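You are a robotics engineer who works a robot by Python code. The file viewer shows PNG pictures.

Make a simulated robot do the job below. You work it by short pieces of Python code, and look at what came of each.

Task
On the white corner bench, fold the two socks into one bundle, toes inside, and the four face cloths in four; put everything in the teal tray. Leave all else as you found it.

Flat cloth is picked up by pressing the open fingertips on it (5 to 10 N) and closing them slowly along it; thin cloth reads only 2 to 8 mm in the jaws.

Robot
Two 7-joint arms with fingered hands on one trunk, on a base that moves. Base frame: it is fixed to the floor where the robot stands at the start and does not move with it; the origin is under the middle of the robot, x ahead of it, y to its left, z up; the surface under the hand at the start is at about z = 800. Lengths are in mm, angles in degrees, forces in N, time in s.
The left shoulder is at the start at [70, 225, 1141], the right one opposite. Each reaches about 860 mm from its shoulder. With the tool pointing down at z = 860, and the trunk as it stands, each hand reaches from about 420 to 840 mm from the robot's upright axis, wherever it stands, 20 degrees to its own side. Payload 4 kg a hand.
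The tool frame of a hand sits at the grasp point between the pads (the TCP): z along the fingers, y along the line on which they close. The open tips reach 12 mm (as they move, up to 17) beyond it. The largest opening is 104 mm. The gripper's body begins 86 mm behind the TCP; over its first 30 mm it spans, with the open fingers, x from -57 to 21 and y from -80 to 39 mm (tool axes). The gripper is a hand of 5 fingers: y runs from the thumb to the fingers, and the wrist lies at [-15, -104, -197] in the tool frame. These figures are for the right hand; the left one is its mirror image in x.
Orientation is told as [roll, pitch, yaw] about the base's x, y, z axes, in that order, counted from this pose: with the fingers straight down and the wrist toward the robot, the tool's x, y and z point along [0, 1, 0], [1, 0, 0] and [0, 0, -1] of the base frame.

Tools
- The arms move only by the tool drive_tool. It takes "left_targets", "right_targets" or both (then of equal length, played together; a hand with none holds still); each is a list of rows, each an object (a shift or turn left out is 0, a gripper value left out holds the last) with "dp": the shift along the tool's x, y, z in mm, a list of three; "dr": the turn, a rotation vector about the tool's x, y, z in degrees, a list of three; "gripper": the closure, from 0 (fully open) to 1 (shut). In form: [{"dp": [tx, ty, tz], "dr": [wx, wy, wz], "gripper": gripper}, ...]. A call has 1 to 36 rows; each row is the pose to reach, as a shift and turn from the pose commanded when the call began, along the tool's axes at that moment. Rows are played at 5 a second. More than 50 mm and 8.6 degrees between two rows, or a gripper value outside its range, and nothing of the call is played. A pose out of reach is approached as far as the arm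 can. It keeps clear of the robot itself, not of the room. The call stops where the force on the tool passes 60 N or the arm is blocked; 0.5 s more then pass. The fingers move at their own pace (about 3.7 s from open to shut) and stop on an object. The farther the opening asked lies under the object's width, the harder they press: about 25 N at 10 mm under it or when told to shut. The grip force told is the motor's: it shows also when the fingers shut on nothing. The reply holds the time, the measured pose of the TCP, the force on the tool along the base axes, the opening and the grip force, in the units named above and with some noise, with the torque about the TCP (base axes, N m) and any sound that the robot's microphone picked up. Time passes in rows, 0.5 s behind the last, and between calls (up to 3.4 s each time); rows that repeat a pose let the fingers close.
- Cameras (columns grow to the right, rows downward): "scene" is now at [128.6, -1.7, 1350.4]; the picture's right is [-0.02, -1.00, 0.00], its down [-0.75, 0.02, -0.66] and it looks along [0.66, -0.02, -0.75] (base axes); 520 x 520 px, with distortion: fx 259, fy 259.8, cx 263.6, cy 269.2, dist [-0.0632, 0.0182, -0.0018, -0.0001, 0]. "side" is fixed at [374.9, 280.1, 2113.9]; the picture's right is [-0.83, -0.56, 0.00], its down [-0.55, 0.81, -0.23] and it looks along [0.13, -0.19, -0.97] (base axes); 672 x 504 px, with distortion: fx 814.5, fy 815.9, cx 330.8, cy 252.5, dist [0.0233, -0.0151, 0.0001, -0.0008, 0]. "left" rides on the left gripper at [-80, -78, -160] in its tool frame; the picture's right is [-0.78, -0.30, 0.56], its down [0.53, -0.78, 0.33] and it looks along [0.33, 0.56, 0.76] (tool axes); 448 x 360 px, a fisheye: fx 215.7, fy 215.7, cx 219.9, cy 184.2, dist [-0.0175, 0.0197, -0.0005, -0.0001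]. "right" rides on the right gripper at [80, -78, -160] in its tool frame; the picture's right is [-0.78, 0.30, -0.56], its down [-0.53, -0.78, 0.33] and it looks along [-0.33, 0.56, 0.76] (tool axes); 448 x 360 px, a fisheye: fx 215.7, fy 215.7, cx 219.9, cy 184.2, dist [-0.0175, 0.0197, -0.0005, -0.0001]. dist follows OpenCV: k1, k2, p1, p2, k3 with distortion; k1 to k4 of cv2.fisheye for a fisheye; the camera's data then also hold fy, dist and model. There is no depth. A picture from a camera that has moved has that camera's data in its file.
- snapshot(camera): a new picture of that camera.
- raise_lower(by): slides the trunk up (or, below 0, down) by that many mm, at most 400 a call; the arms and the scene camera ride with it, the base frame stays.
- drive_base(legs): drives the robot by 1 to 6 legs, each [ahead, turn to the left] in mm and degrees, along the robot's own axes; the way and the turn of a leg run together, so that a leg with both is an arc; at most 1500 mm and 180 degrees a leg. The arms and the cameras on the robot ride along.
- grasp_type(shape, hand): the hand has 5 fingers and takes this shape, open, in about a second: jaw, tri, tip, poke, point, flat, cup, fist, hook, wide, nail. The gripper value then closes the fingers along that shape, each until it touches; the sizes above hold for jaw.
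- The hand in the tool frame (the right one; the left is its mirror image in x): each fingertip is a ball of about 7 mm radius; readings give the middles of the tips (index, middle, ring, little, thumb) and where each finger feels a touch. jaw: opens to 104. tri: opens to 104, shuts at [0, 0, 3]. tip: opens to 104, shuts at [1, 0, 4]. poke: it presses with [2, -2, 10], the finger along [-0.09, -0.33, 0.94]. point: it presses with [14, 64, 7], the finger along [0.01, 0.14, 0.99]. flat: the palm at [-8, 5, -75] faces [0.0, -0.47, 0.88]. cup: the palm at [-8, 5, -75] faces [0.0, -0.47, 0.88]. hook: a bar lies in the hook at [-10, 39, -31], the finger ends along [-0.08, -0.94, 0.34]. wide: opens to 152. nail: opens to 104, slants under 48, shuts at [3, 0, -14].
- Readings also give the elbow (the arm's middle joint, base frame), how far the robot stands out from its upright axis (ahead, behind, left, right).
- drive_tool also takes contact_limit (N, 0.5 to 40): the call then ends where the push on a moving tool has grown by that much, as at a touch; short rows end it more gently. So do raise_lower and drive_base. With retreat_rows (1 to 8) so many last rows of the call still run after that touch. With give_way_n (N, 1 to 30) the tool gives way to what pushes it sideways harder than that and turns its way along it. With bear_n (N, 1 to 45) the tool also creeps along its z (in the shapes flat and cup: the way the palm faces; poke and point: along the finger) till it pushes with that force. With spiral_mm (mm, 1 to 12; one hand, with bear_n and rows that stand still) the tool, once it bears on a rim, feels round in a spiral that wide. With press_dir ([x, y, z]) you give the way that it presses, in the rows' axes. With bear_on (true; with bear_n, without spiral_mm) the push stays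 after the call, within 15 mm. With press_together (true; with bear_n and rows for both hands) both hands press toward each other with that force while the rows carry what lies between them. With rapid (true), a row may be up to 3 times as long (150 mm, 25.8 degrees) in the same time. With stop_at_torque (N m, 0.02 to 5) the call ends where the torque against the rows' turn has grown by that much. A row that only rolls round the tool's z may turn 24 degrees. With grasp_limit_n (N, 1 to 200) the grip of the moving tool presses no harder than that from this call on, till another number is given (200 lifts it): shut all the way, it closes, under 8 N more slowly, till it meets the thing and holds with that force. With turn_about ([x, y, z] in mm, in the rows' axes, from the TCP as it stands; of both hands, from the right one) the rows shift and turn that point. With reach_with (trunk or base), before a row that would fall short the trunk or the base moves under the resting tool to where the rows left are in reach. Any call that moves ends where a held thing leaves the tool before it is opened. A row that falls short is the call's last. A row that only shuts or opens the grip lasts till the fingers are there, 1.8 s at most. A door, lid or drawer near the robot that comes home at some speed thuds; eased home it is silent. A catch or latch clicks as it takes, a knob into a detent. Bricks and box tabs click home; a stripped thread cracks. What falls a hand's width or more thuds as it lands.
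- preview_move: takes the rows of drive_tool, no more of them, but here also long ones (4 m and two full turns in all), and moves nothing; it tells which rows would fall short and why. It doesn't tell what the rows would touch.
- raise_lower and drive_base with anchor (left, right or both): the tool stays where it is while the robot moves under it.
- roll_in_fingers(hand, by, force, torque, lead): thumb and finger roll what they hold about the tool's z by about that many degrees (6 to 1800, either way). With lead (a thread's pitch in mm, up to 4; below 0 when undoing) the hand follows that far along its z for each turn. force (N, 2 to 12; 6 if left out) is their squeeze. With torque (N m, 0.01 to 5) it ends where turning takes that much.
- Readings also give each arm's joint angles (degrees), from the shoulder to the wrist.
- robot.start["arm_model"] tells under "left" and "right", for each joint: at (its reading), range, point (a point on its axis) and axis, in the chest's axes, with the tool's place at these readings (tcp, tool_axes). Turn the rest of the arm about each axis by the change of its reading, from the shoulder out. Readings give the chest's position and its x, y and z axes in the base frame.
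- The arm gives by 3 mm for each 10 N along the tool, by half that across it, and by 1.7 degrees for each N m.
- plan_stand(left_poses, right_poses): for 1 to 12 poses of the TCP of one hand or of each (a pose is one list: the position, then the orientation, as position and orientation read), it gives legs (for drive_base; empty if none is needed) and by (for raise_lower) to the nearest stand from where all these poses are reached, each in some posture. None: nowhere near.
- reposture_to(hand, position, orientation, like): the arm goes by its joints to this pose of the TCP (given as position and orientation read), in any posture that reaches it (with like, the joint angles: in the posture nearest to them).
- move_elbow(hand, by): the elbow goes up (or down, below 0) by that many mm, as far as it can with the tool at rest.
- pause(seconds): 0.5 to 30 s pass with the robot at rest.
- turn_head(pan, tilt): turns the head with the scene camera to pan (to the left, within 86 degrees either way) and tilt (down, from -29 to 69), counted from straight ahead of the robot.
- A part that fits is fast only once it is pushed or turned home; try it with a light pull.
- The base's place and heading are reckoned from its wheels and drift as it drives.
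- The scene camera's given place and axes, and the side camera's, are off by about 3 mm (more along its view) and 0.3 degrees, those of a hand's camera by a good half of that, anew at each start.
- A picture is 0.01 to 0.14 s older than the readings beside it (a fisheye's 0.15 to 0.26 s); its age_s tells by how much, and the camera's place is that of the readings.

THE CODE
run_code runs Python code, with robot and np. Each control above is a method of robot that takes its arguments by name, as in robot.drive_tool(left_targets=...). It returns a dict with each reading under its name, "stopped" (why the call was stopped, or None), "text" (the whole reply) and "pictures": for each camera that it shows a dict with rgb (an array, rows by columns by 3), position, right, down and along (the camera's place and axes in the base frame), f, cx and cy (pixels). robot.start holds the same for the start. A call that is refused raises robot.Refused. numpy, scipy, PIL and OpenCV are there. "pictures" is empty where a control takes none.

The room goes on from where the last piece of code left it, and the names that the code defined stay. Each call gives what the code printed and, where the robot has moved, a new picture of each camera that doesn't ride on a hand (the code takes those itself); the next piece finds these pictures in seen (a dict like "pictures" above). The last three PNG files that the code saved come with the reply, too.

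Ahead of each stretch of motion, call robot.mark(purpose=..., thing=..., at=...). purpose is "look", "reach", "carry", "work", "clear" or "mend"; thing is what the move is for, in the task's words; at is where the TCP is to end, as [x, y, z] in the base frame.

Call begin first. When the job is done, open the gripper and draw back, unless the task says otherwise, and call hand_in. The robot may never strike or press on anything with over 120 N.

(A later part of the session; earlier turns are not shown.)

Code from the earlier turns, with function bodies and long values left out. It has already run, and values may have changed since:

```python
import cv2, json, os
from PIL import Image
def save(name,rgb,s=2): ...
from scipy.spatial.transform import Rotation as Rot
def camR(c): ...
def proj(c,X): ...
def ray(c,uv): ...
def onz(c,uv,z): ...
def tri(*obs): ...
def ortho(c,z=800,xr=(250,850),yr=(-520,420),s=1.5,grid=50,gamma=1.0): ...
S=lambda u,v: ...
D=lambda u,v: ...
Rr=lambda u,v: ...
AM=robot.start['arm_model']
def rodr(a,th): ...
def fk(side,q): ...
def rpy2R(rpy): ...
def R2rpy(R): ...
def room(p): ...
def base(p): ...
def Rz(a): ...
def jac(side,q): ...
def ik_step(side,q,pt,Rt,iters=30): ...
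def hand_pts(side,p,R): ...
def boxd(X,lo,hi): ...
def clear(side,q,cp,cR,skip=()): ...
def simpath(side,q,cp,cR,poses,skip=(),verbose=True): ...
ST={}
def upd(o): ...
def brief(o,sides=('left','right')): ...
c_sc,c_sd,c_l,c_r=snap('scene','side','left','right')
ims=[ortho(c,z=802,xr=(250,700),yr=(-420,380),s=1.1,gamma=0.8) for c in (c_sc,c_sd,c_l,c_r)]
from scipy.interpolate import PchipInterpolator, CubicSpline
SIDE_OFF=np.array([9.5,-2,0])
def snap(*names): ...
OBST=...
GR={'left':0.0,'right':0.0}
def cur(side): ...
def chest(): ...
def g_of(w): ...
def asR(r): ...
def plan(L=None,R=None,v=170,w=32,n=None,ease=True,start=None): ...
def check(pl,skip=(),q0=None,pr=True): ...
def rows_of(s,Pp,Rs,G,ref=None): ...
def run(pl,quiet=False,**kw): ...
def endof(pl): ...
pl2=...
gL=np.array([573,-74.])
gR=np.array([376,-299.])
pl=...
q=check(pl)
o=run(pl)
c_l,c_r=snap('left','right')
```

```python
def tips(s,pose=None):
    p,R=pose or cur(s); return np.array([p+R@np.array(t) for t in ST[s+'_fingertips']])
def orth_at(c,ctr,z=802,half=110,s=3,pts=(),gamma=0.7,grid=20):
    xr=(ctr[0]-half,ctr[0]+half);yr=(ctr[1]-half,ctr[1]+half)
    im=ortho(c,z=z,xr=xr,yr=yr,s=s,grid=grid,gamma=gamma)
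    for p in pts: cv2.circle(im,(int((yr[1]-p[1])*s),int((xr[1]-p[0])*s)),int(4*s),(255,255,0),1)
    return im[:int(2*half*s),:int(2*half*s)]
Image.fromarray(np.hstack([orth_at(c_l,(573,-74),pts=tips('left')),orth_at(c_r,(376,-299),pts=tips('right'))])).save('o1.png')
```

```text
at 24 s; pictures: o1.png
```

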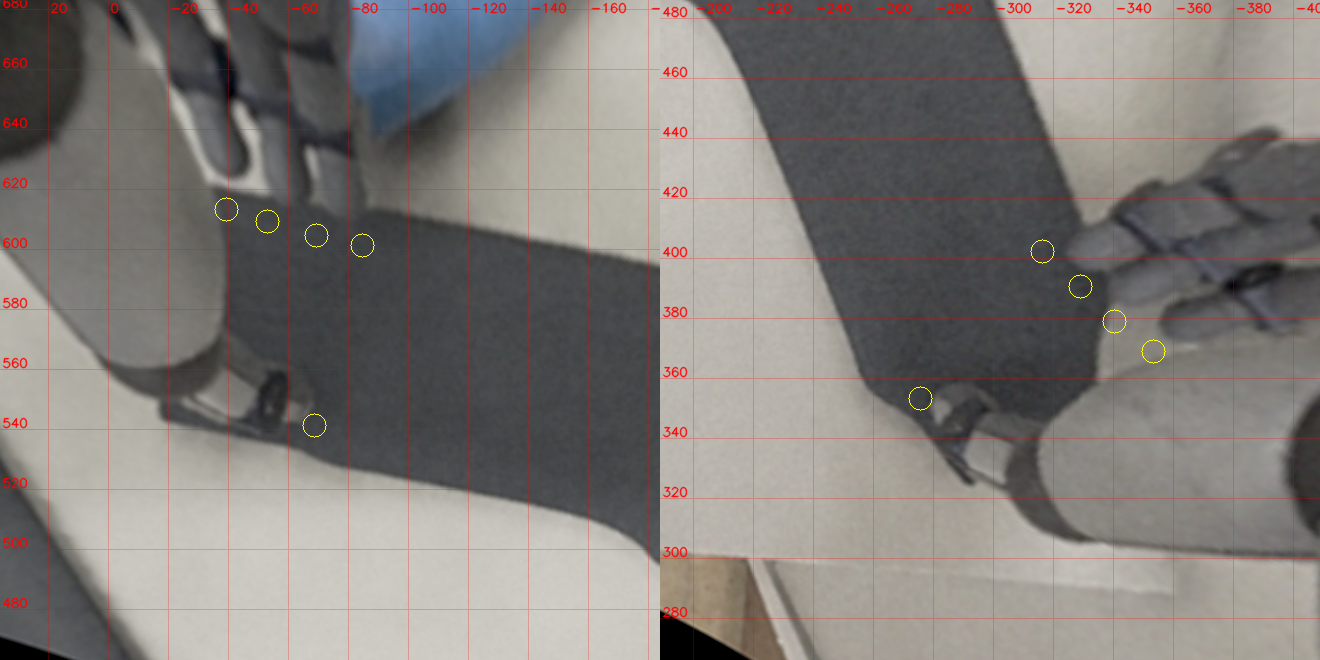

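```python
def pinch(tg,bear=6,pre=7,nclose=10,gend=1.0,**kw):
    """tg: side -> target pos (or None) reached in the first 3 rows; then bear and close"""
    pl={}
    for s,pt in tg.items():
        p,R=cur(s); pt=p if pt is None else np.array(pt,float); N=pre+nclose+1
        Pp=np.array([p+(pt-p)*min(1,(i+1)/3) for i in range(N)])
        G=np.r_[[GR[s]]*pre,np.linspace(GR[s],gend,nclose+1)[1:],gend]
        pl[s]=(Pp,[R]*N,G)
    return run(pl,bear_n=bear,**kw)
robot.mark(purpose='reach',thing='right sock',at=[573,-74,814])
o=pinch({'left':[573,-74,825],'right':[379,-296,825]})
print(o['left_fingertips'],o['right_fingertips'])
c_l,c_r=snap('left','right')
save('hands.png',np.hstack([c_l['rgb'],c_r['rgb']]),2)
```

```text
t 30.4 stopped: None
  left [574.3, -73.7, 812.8] [-0.2, -0.6, -10.6] F [0.5, 2.5, 7.7] w 5.9 gf 25.2 q [52, 4, -79, 66, 14, -74, 83] elb [434.0, 262.0, 1069.0]
  right [379.4, -294.6, 812.6] [0.2, -0.2, -44.7] F [0.1, 0.5, 6.2] w 7.0 gf 25.2 q [2, 15, -3, 103, -1, -71, 28] elb [5.0, -136.0, 953.0]
  * left_mean force: [0.61, 1.45, 5.0]
  * right_mean force: [-0.38, -0.27, 5.16]
  * left joints allow a turn about the tool's z of: [70.0, -40.0]
  * right joints allow a turn about the tool's z of: [70.0, -210.0]
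  * stops so far: 1
[[-7.3, 9.7, 4.0], [10.8, 8.6, 2.3], [27.2, 6.6, -0.1], [43.4, 8.5, -12.1], [-1.8, -2.6, 0.6]] [[4.1, 12.2, 4.4], [-10.5, 9.8, 2.9], [-27.2, 6.3, 0.3], [-42.9, 8.2, -11.4], [0.9, -2.2, 0.3]]
at 31 s; pictures: scene, side, hands.png
```

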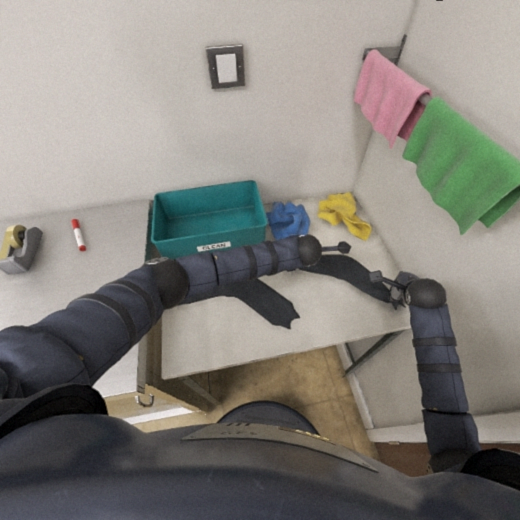

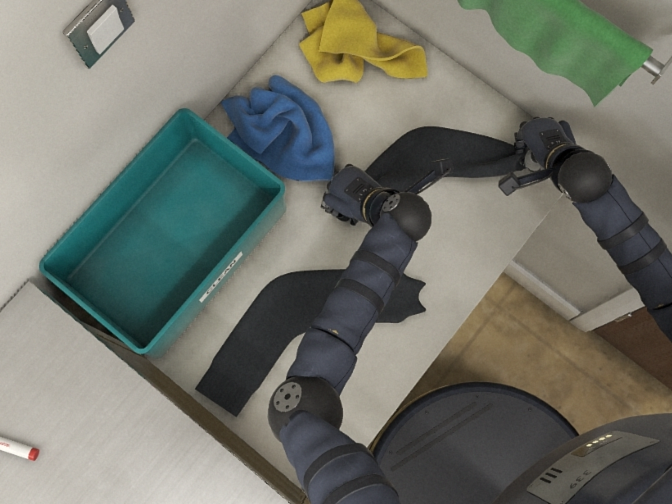

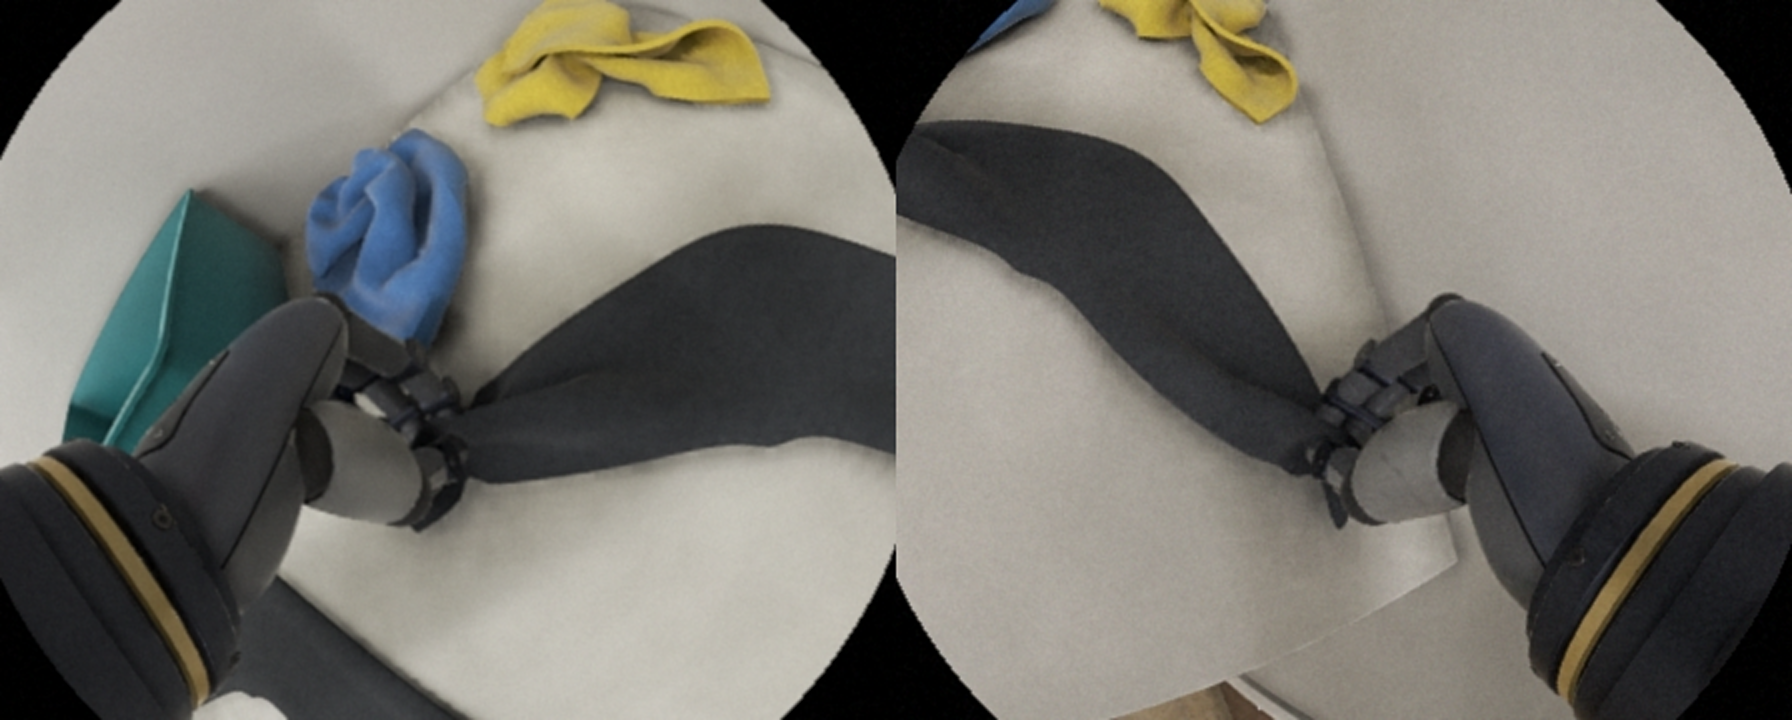

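```python
def rigid2(A,B):
    A=np.array(A,float);B=np.array(B,float);a=A.mean(0);b=B.mean(0);H=(A-a).T@(B-b);th=np.arctan2(H[0,1]-H[1,0],H[0,0]+H[1,1])
    R=np.array([[np.cos(th),-np.sin(th)],[np.sin(th),np.cos(th)]]);return np.degrees(th),(lambda p:(np.array(p,float)-a)@R.T+b)
th,TR=rigid2([(619,-36),(542.5,-22),(341.5,-335),(325.5,-294)],[(613,324.5),(534.5,324.5),(402,-24),(378,12.5)])
fL=TR([574,-74]);fR=TR([379,-295]);print(th,fL,fR,np.linalg.norm(fL-fR))
pl=plan(L=[([572,-68,880],),([575,30,950],-3),([588,215,945],8)],R=[([383,-291,880],),([440,-225,950],-33),([550,-72,945],-15)],v=140)
q=check(pl); print(np.linalg.norm(pl['left'][0]-pl['right'][0],axis=1).round())
robot.mark(purpose='carry',thing='right sock',at=[588,215,945])
o=run(pl)
c_l,c_r,c_sd,c_sc=snap('left','right','side','scene')
save('hands.png',np.hstack([c_l['rgb'],c_r['rgb']]),2)
```

```text
11.773533613611281 [576.34586618 278.91613756] [430.54202007  22.77703773] 294.7303852676205
left rows 15 maxerr 0.1 q [47, 51, -64, 121, 26, -97, 91] elb [ 445.  523. 1125.] worst ('trayF', 42, 3) min|j6| 75
right rows 15 maxerr 0.2 q [29, -1, -28, 97, 0, -88, 20] elb [176. -99. 992.] worst ('green', 1, 4) min|j6| 73
hands gap min 37 at 10
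[294. 293. 293. 292. 290. 289. 289. 288. 288. 288. 288. 288. 289. 289.
 290.]
t 34.2 stopped: None
  left [588.3, 214.8, 941.3] [0.6, 0.2, 8.1] F [-0.3, -0.2, -0.9] w 1.9 gf 24.7 q [46, 51, -64, 120, 26, -97, 90] elb [446.0, 521.0, 1124.0]
  right [551.7, -74.1, 941.0] [-0.1, 0.5, -15.5] F [-0.9, -2.1, -0.8] w 3.7 gf 24.9 q [38, 11, -44, 96, 13, -86, 37] elb [185.0, -178.0, 1025.0]
  * left joints allow a turn about the tool's z of: [250.0, -80.0]
  * right joints allow a turn about the tool's z of: [60.0, -140.0]
  * stops so far: 1
at 34 s; pictures: scene, side, hands.png
```

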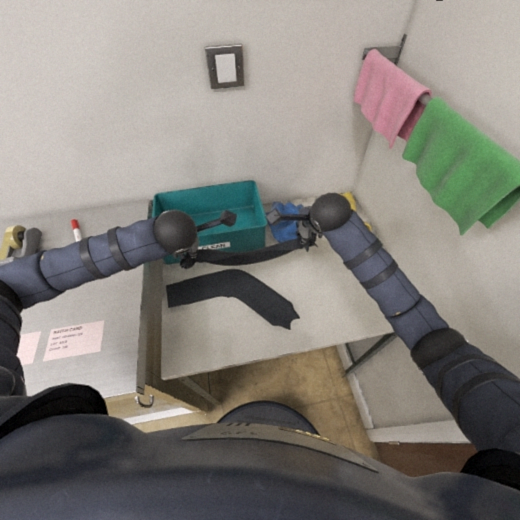

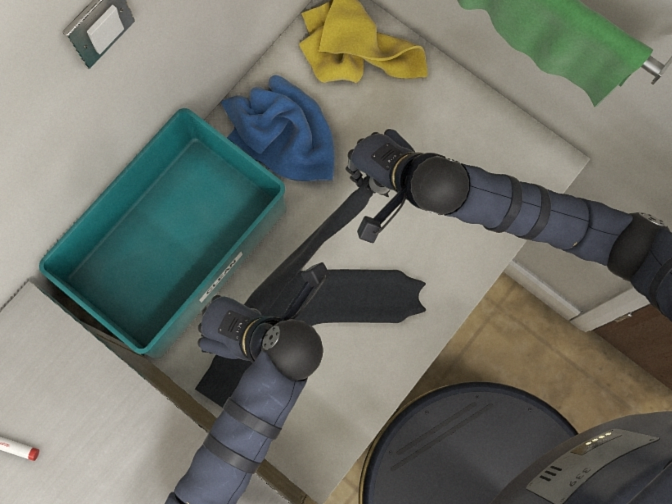

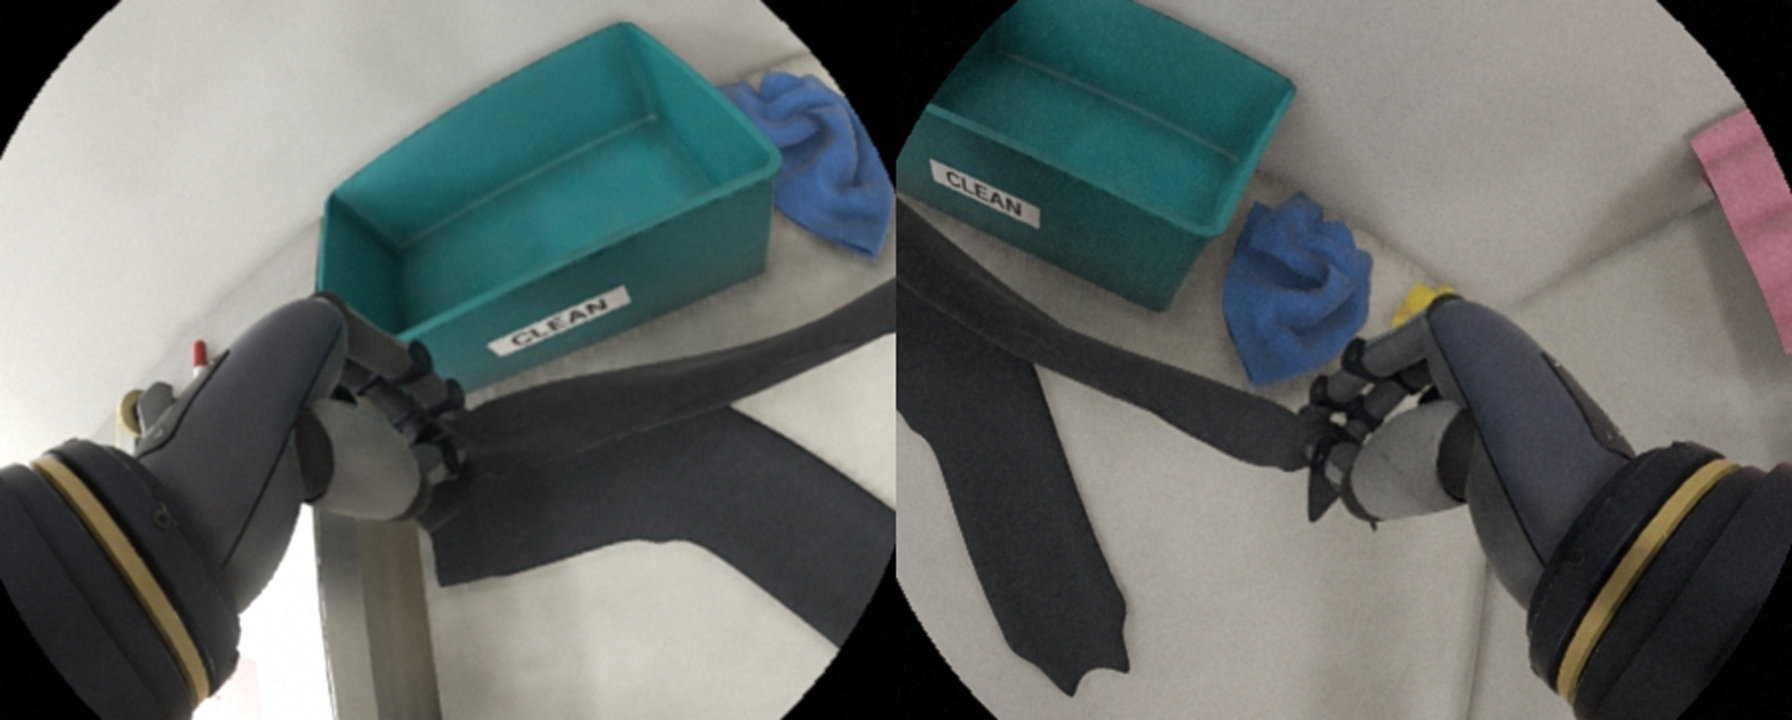

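```python
pl=plan(L=[([586,228,885],6),([576,278,819],1.2)],R=[([520,-56,885],-22),([431,23,819],-33)],v=90)
q=check(pl); print(np.linalg.norm(pl['left'][0]-pl['right'][0],axis=1).round())
robot.mark(purpose='carry',thing='right sock',at=[576,278,819])
o=run(pl)
c_l,c_r,c_sd,c_sc=snap('left','right','side','scene')
save('hands.png',np.hstack([c_l['rgb'],c_r['rgb']]),2)
def ovl(c,xr=(320,680),yr=(-100,380),z=804,s=1.8,gamma=0.55): return ortho(c,z=z,xr=xr,yr=yr,s=s,gamma=gamma)
Image.fromarray(np.hstack([ovl(c_sd),ovl(c_sc)])).save('o1.png')
```

```text
left rows 13 maxerr 0.2 q [33, 60, -71, 114, 12, -71, 93] elb [ 401.  575. 1120.] worst ('counter', 10, 12) min|j6| 71
right rows 13 maxerr 0.1 q [15, 8, -57, 104, -17, -90, 65] elb [  86. -108.  956.] worst ('trayF', 100, 0) min|j6| 84
hands gap min 36 at 4
[291. 291. 292. 292. 292. 292. 292. 292. 292. 292. 292. 293. 293.]
t 37.4 stopped: None
  left [575.4, 277.4, 818.9] [-0.4, 0.2, 1.5] F [0.2, 0.7, 0.3] w 1.9 gf 25.0 q [32, 60, -70, 114, 13, -70, 93] elb [400.0, 575.0, 1120.0]
  right [431.2, 22.6, 818.9] [0.2, -0.1, -32.7] F [0.2, -1.7, -0.2] w 3.7 gf 25.0 q [14, 8, -57, 104, -17, -89, 64] elb [84.0, -108.0, 955.0]
  * left joints allow a turn about the tool's z of: [60.0, -100.0]
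  * right joints allow a turn about the tool's z of: [30.0, -250.0]
  * stops so far: 1
at 37 s; pictures: scene, side, hands.png, o1.png
```

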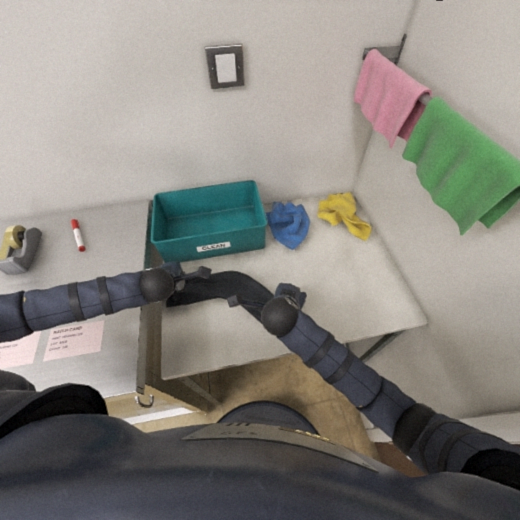

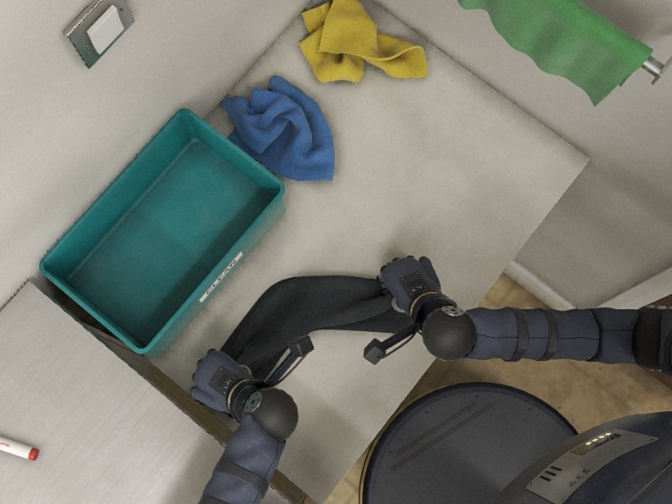

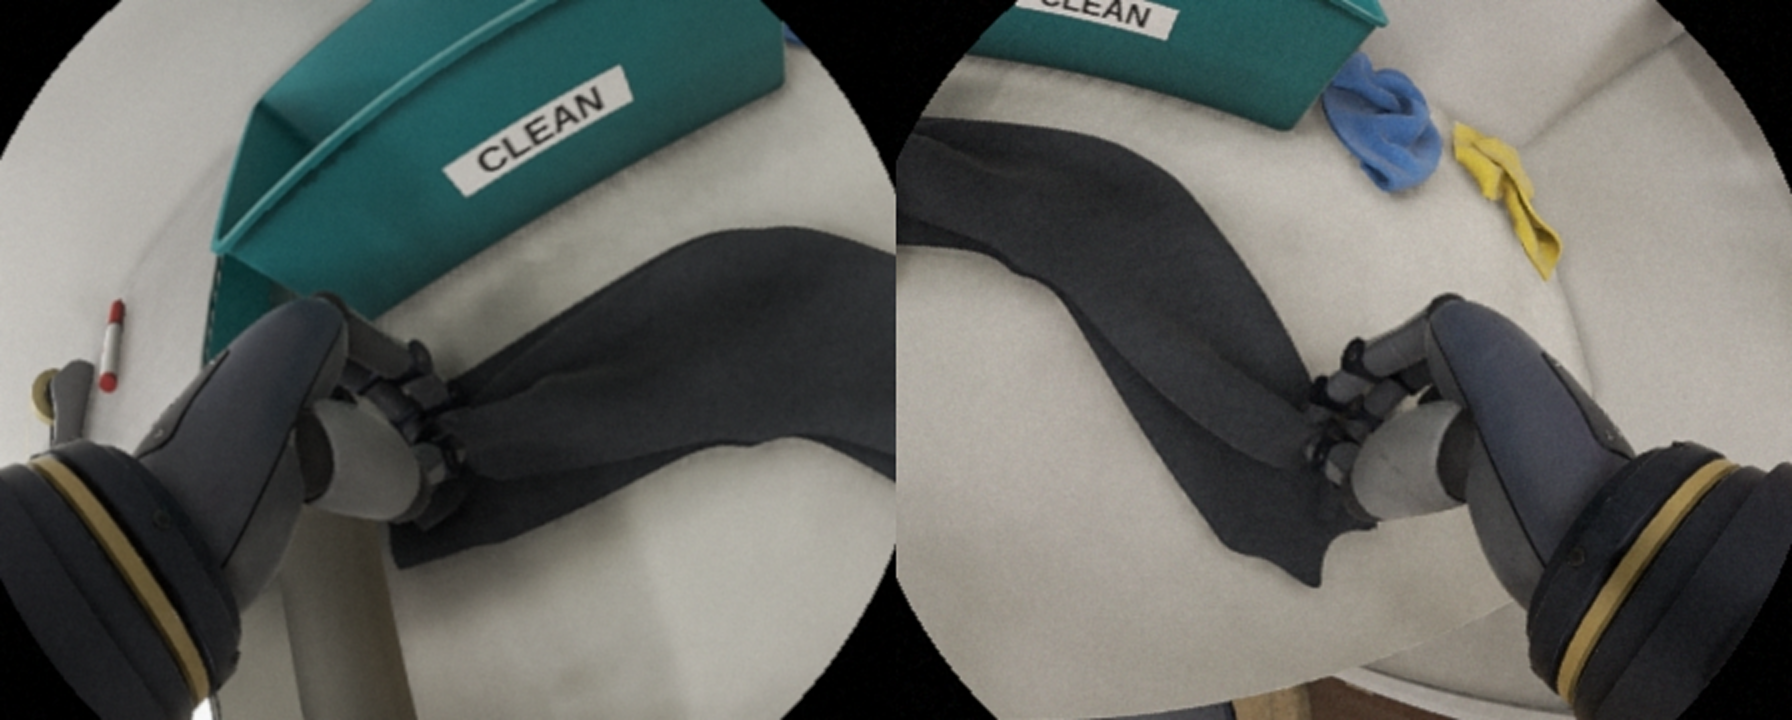

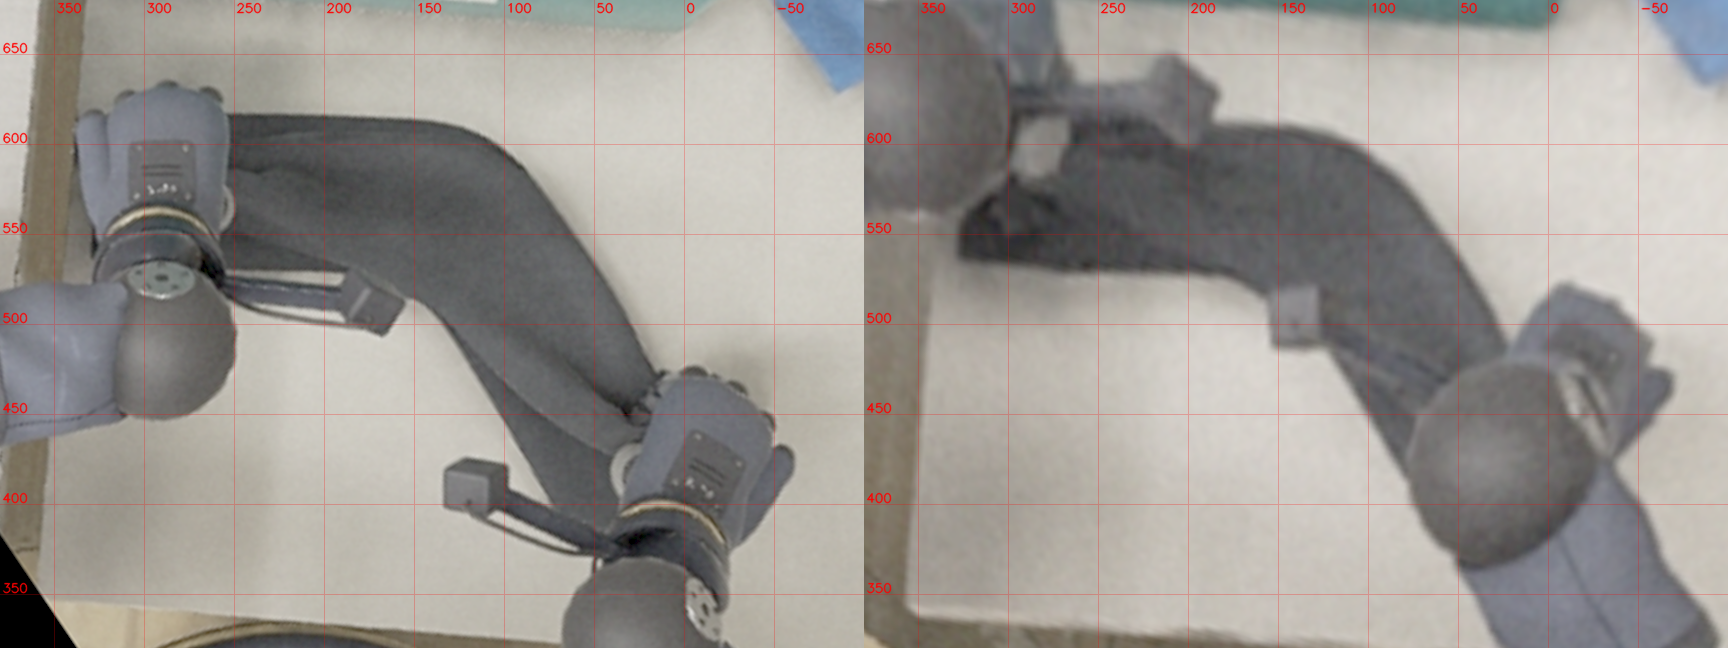

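```python
def slide(d,sides,bear,pre=5,n=4,**kw):
    pl={}
    for s in sides:
        p,R=cur(s); f=np.r_[np.zeros(pre),(1-np.cos(np.pi*np.arange(1,n+1)/n))/2]
        pl[s]=(p+np.outer(f,np.array(d,float)),[R]*len(f),np.full(len(f),GR[s]))
    return run(pl,bear_n=bear,**kw)
robot.mark(purpose='work',thing='socks',at=[570,198,816])
o=slide([-2,-25,0],['left','right'],3.5,pre=5,n=4)
c_l,c_r,c_sd,c_sc=snap('left','right','side','scene')
save('hands.png',np.hstack([c_l['rgb'],c_r['rgb']]),2)
Image.fromarray(np.hstack([ovl(c_sd),ovl(c_sc)])).save('o1.png')
```

```text
t 39.6 stopped: None
  left [573.3, 251.5, 815.7] [-0.5, 0.1, 1.0] F [-0.8, 2.4, 2.6] w 1.9 gf 25.2 q [33, 55, -70, 112, 12, -73, 93] elb [406.0, 556.0, 1103.0]
  right [428.6, -2.1, 815.2] [0.3, -0.2, -32.7] F [-0.4, 2.1, 4.1] w 3.7 gf 24.8 q [14, 11, -55, 105, -15, -87, 63] elb [74.0, -124.0, 957.0]
  * left joints allow a turn about the tool's z of: [60.0, -100.0]
  * right joints allow a turn about the tool's z of: [40.0, -250.0]
  * stops so far: 1
at 40 s; pictures: scene, side, hands.png, o1.png
```

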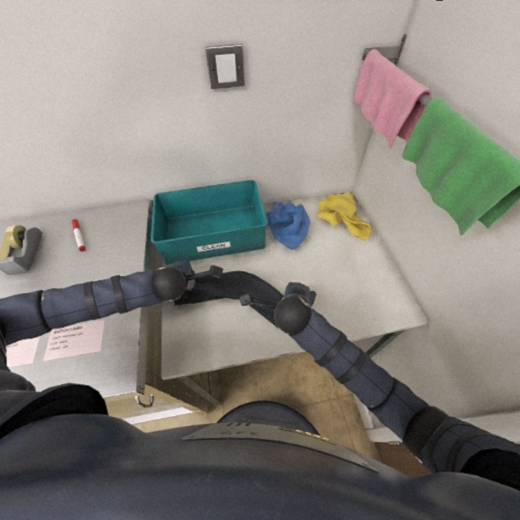

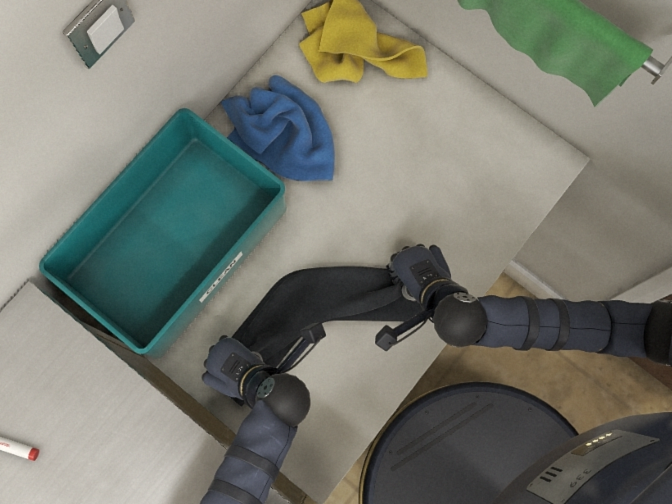

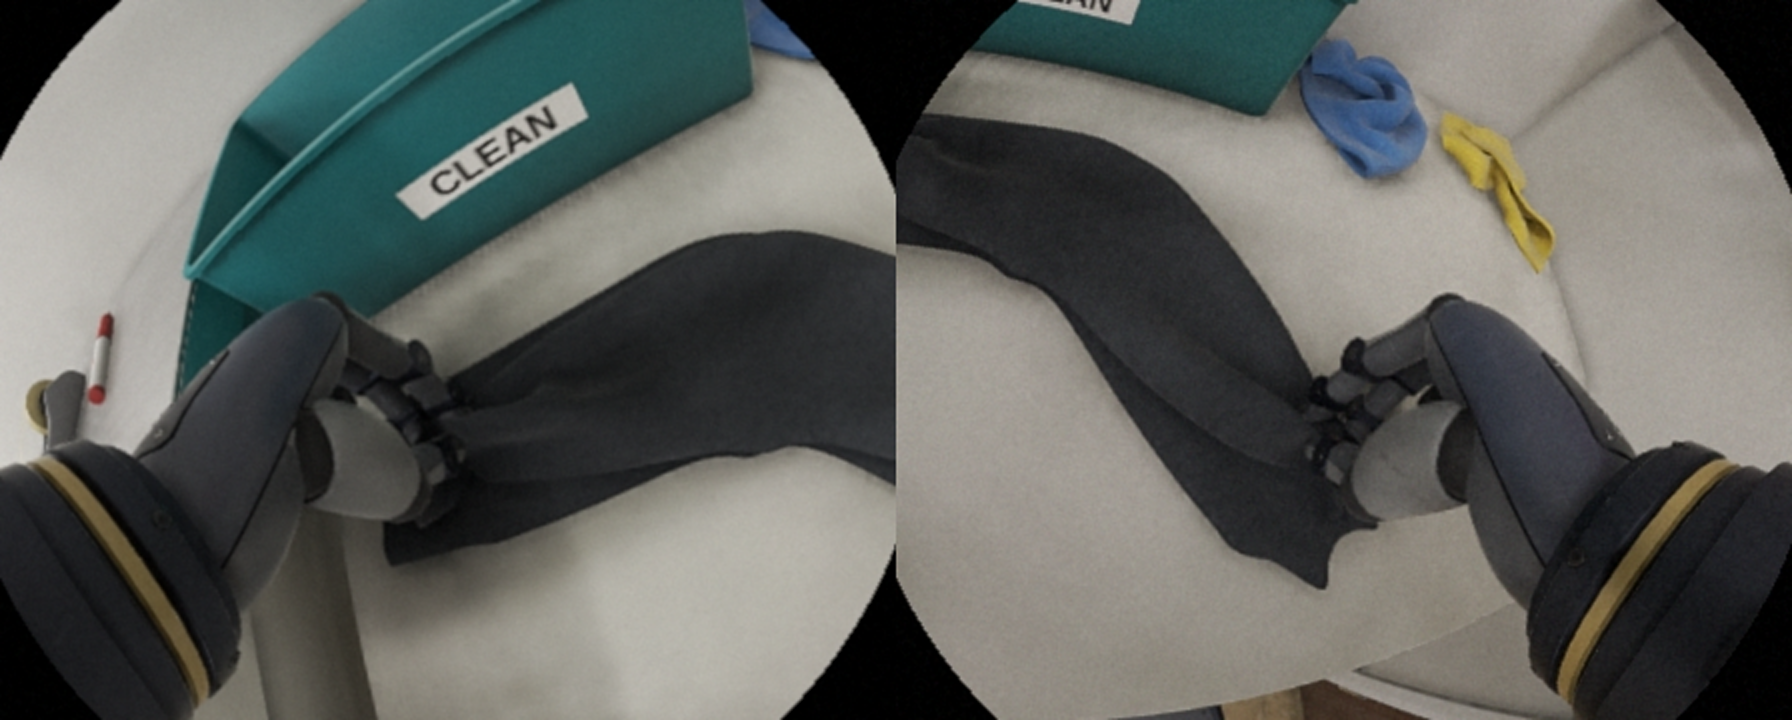

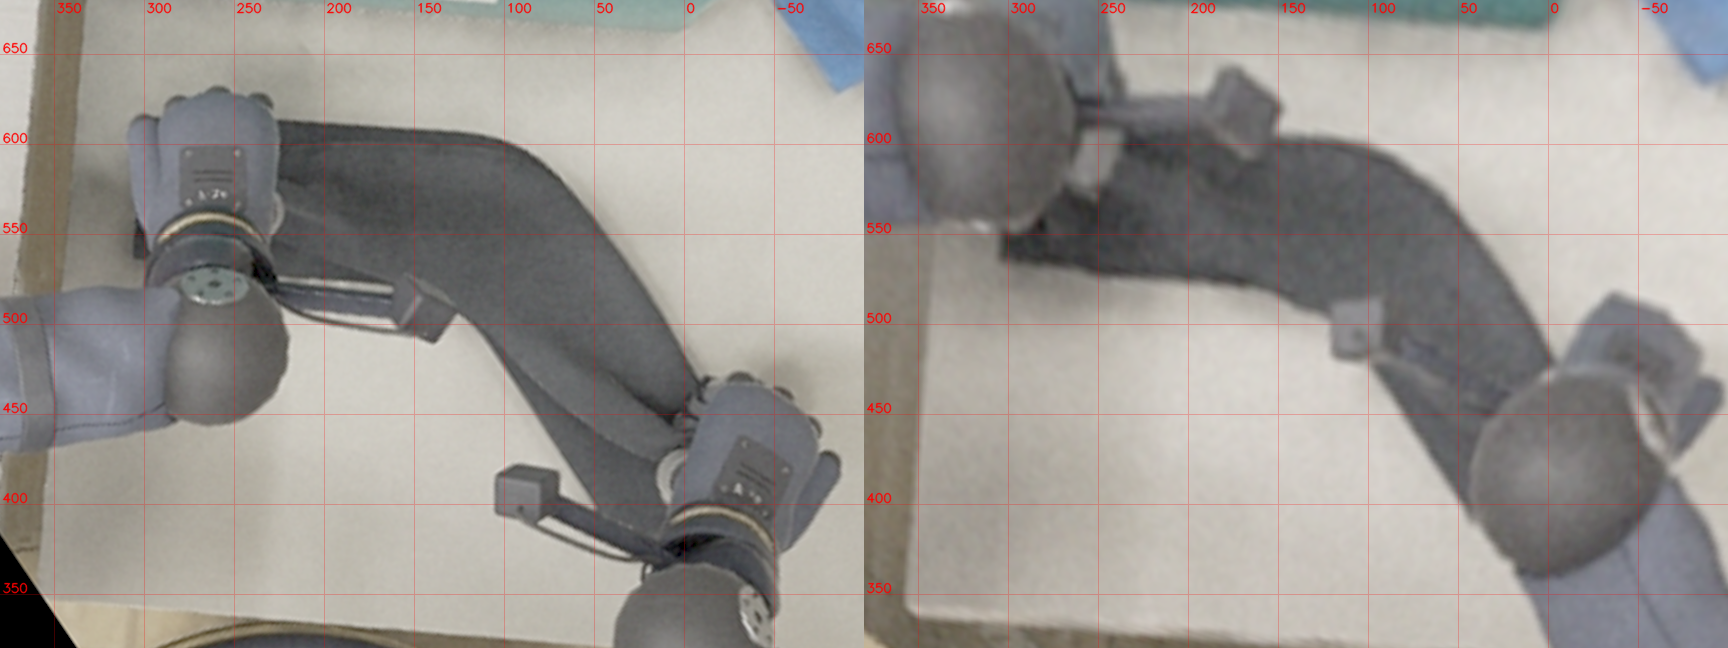

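```python
o=slide([-3,-60,0],['left','right'],3.5,pre=0,n=6)
pL,_=cur('left');pR,_=cur('right')
robot.mark(purpose='clear',thing='socks',at=[pL[0],pL[1],850])
pl=plan(L=[([*pL[:2],819],None,g_of(12)),([*pL[:2],820],None,g_of(46)),([pL[0],pL[1]+5,850],-8),([570,235,870],-88)],
        R=[([*pR[:2],819],None,g_of(12)),([*pR[:2],820],None,g_of(46)),([pR[0]-2,pR[1]-2,850],-25),([395,-85,860],34)])
check(pl); o=run(pl)
c_l,c_r,c_sd,c_sc=snap('left','right','side','scene')
save('hands.png',np.hstack([c_l['rgb'],c_r['rgb']]),2)
Image.fromarray(np.hstack([ovl(c_sd,yr=(-180,300)),ovl(c_sc,yr=(-180,300))])).save('o1.png')
```

```text
t 41.2 stopped: None
  left [570.6, 192.6, 815.3] [-0.4, 0.0, 1.0] F [0.0, 2.6, 4.3] w 1.9 gf 25.6 q [35, 45, -70, 108, 11, -79, 91] elb [418.0, 508.0, 1073.0]
  right [425.4, -61.8, 815.4] [0.2, -0.1, -32.7] F [-1.4, 0.7, 2.8] w 3.7 gf 25.1 q [14, 18, -49, 107, -10, -83, 60] elb [56.0, -160.0, 965.0]
  * left joints allow a turn about the tool's z of: [70.0, -100.0]
  * right joints allow a turn about the tool's z of: [60.0, -250.0]
  * stops so far: 1
left rows 23 maxerr 0.2 q [58, 66, -86, 101, 98, -36, -43] elb [ 431.  582. 1191.] worst ('trayF', 42, 15) min|j6| 31
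right rows 23 maxerr 0.2 q [29, 44, -55, 112, 52, -55, -5] elb [  40. -297. 1061.] worst ('wallR', -12, 22) min|j6| 55
hands gap min 50 at 0
t 47.9 stopped: stopped in row 21 (right hand): the arm was blocked; the commanded pose is now the measured one
  left [570.7, 229.0, 868.0] [0.1, 0.3, -68.9] F [0.2, 0.2, -1.7] w 45.1 gf 0.0 q [54, 67, -85, 108, 67, -32, 0] elb [425.0, 587.0, 1188.0]
  right [403.8, -74.1, 858.9] [0.4, -0.1, 20.4] F [1.3, -0.8, 0.5] w 43.7 gf 0.1 q [23, 39, -50, 114, 37, -60, 11] elb [36.0, -272.0, 1034.0]
  * left joints allow a turn about the tool's z of: [180.0, -160.0]
  * right joints allow a turn about the tool's z of: [110.0, -200.0]
  * the right forearm leant on something, up to 62 N
  * hardest press of base, trunk or arm so far: 57 N
  * stops so far: 2
  * stopped in row 21 (right hand): the arm was blocked; the commanded pose is now the measured one
at 48 s; hardest press of base, trunk or arm so far: 57 N; pictures: scene, side, hands.png, o1.png
```

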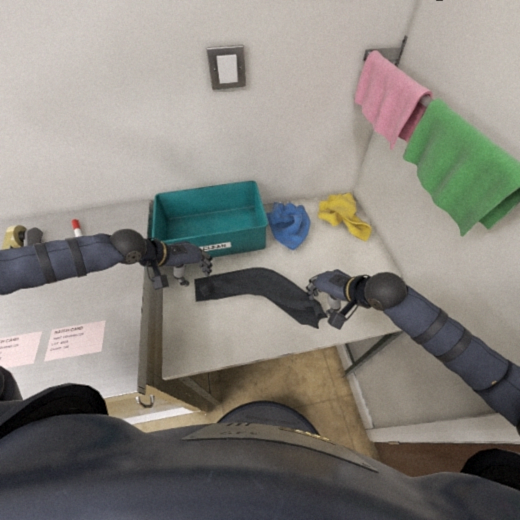

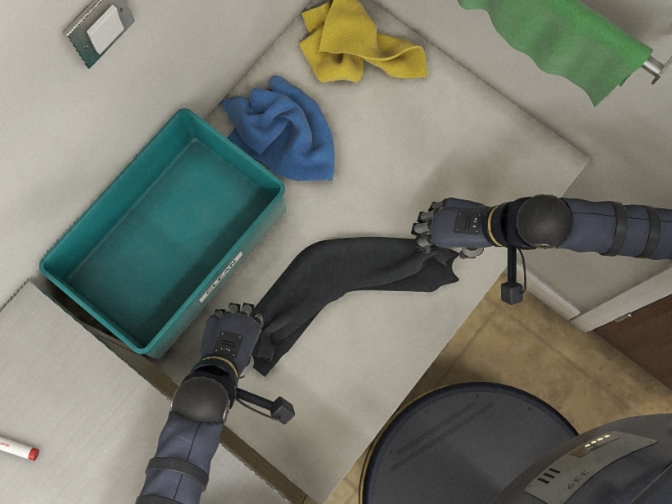

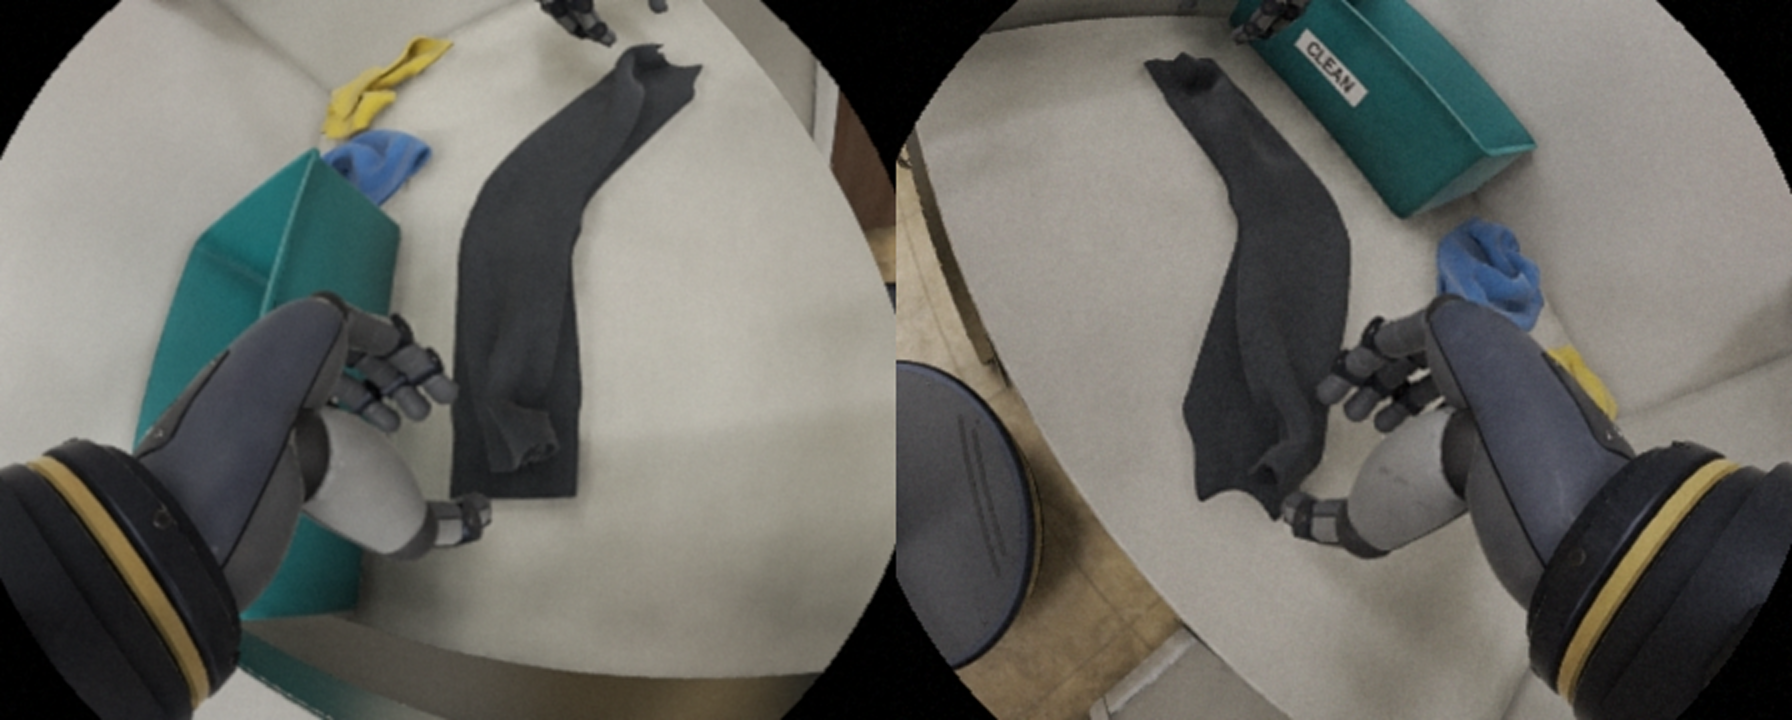

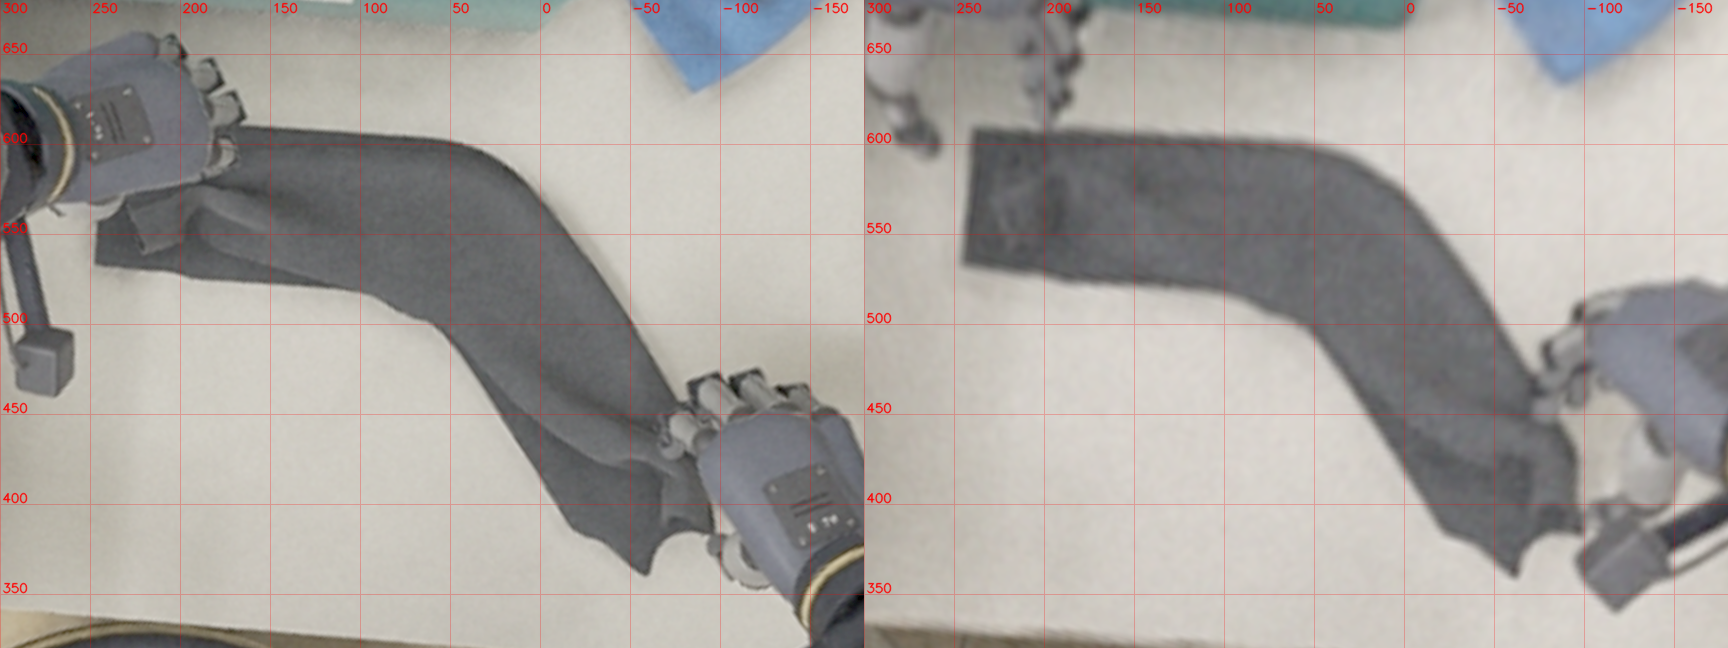

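```python
AM['right']['range'][1][0]=8.0   # the real arm keeps its upper arm off the trunk
AM['left']['range'][1][0]=0.0
def clear(side,q,cp,cR,skip=()):
    p,R,pts,axs=fk(side,q); W=lambda x:cp+x@cR.T
    sh,el,wr=W(pts[1]),W(pts[3]),W(pts[5])
    X=[sh+(el-sh)*t for t in np.linspace(0,1,6)]+[el+(wr-el)*t for t in np.linspace(.2,.9,5)]
    r=np.array([72,68,62,62,68,72]+[68,60,52,48,46])+15   # arm links keep an extra margin
    h,hr=hand_pts(side,W(p),cR@R)
    X=room(np.vstack([X,h])); r=np.r_[r,hr]
    out={k:float((boxd(X,*b)-r).min()) for k,b in OBST.items() if k not in skip}
    out['bench']=float((boxd(X[:11],[315,-339,770],[868,385,800])-r[:11]).min())
    k=min(out,key=out.get); return k,round(out[k]),el.round()
def check(pl,skip=(),q0=None,pr=True):
    cp,cR=chest(); res={}; H={}; res['ok']=True
    for s,(Pp,Rs,G) in pl.items():
        q=np.array(ST[s+'_joint angles'] if q0 is None else q0[s],float); worst=('',999,None); em=0; H[s]=[]; j6=999
        lo=AM[s]['range'][1][0]; AM[s]['range'][1][0]=min(lo,q[1])
        for i,(p,R) in enumerate(zip(Pp,Rs)):
            q,e,er=ik_step(s,q,cR.T@(p-cp),cR.T@R); c=clear(s,q,cp,cR,skip); em=max(em,e,er); j6=min(j6,abs(q[5]))
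            if c[1]<worst[1]: worst=(c[0],c[1],i)
            H[s].append(hand_pts(s,p,R))
        AM[s]['range'][1][0]=lo
        res[s]=q
        if worst[1]<3 or em>3: res['ok']=False
        if pr: print(s,'rows',len(Pp),'maxerr',round(em,1),'q',q.round().astype(int).tolist(),'elb',c[2],'worst',worst,'min|j6|',round(j6))
    N=len(next(iter(H.values())))
    for s in('left','right'):
        if s not in H:
            H[s]=[hand_pts(s,*cur(s))]*N; res[s]=np.array(ST[s+'_joint angles'] if q0 is None else q0[s],float)
    d=[(np.linalg.norm(a[0][:,None]-b[0][None],axis=2)-a[1][:,None]-b[1][None]).min() for a,b in zip(H['left'],H['right'])]
    if min(d)<5: res['ok']=False
    if pr: print('hands gap min',round(min(d)),'at',int(np.argmin(d)),'OK' if res['ok'] else 'NOT OK')
    return res
def go(pl,skip=(),**kw):
    r=check(pl,skip)
    if not r['ok']: raise RuntimeError('clearance check failed; nothing moved')
    o=run(pl,**kw)
    if o['stopped'] and not kw.get('contact_limit'): raise RuntimeError('stopped: '+o['stopped'])
    return o
robot.mark(purpose='mend',thing='right elbow off the wall',at=ST['right_position'])
o=upd(robot.move_elbow(hand='right',by=-80)); brief(o,['right'])
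pl=plan(R=[([399,-66,835],30,g_of(36))]); q=check(pl)
pl2=plan(R=[([415,-56,816],),([445,-38,868],36),([493,0,890],44),([535,62,860],52),([545,78,828],56)],start=endof(pl)); check(pl2,q0=q)
```

```text
t 49.3 stopped: None
  right [403.4, -76.0, 858.1] [0.5, -0.1, 20.4] F [0.5, -0.7, -1.0] w 43.7 gf 0.1 q [5, 17, -22, 114, 30, -76, -15] elb [16.1, -147.0, 959.0]
  * the right forearm leant on something, up to 13 N
  * hardest press of base, trunk or arm so far: 57 N
  * stops so far: 2
right rows 4 maxerr 0.1 q [6, 19, -25, 110, 36, -72, -24] elb [  14. -157.  963.] worst ('wallR', 97, 3) min|j6| 72
hands gap min 265 at 3 OK
right rows 10 maxerr 0.2 q [50, 8, -73, 70, 67, -51, -29] elb [ 234. -173. 1067.] worst ('trayF', 55, 9) min|j6| 51
hands gap min 78 at 9 OK
at 49 s; hardest press of base, trunk or arm so far: 57 N; pictures: scene, side
```

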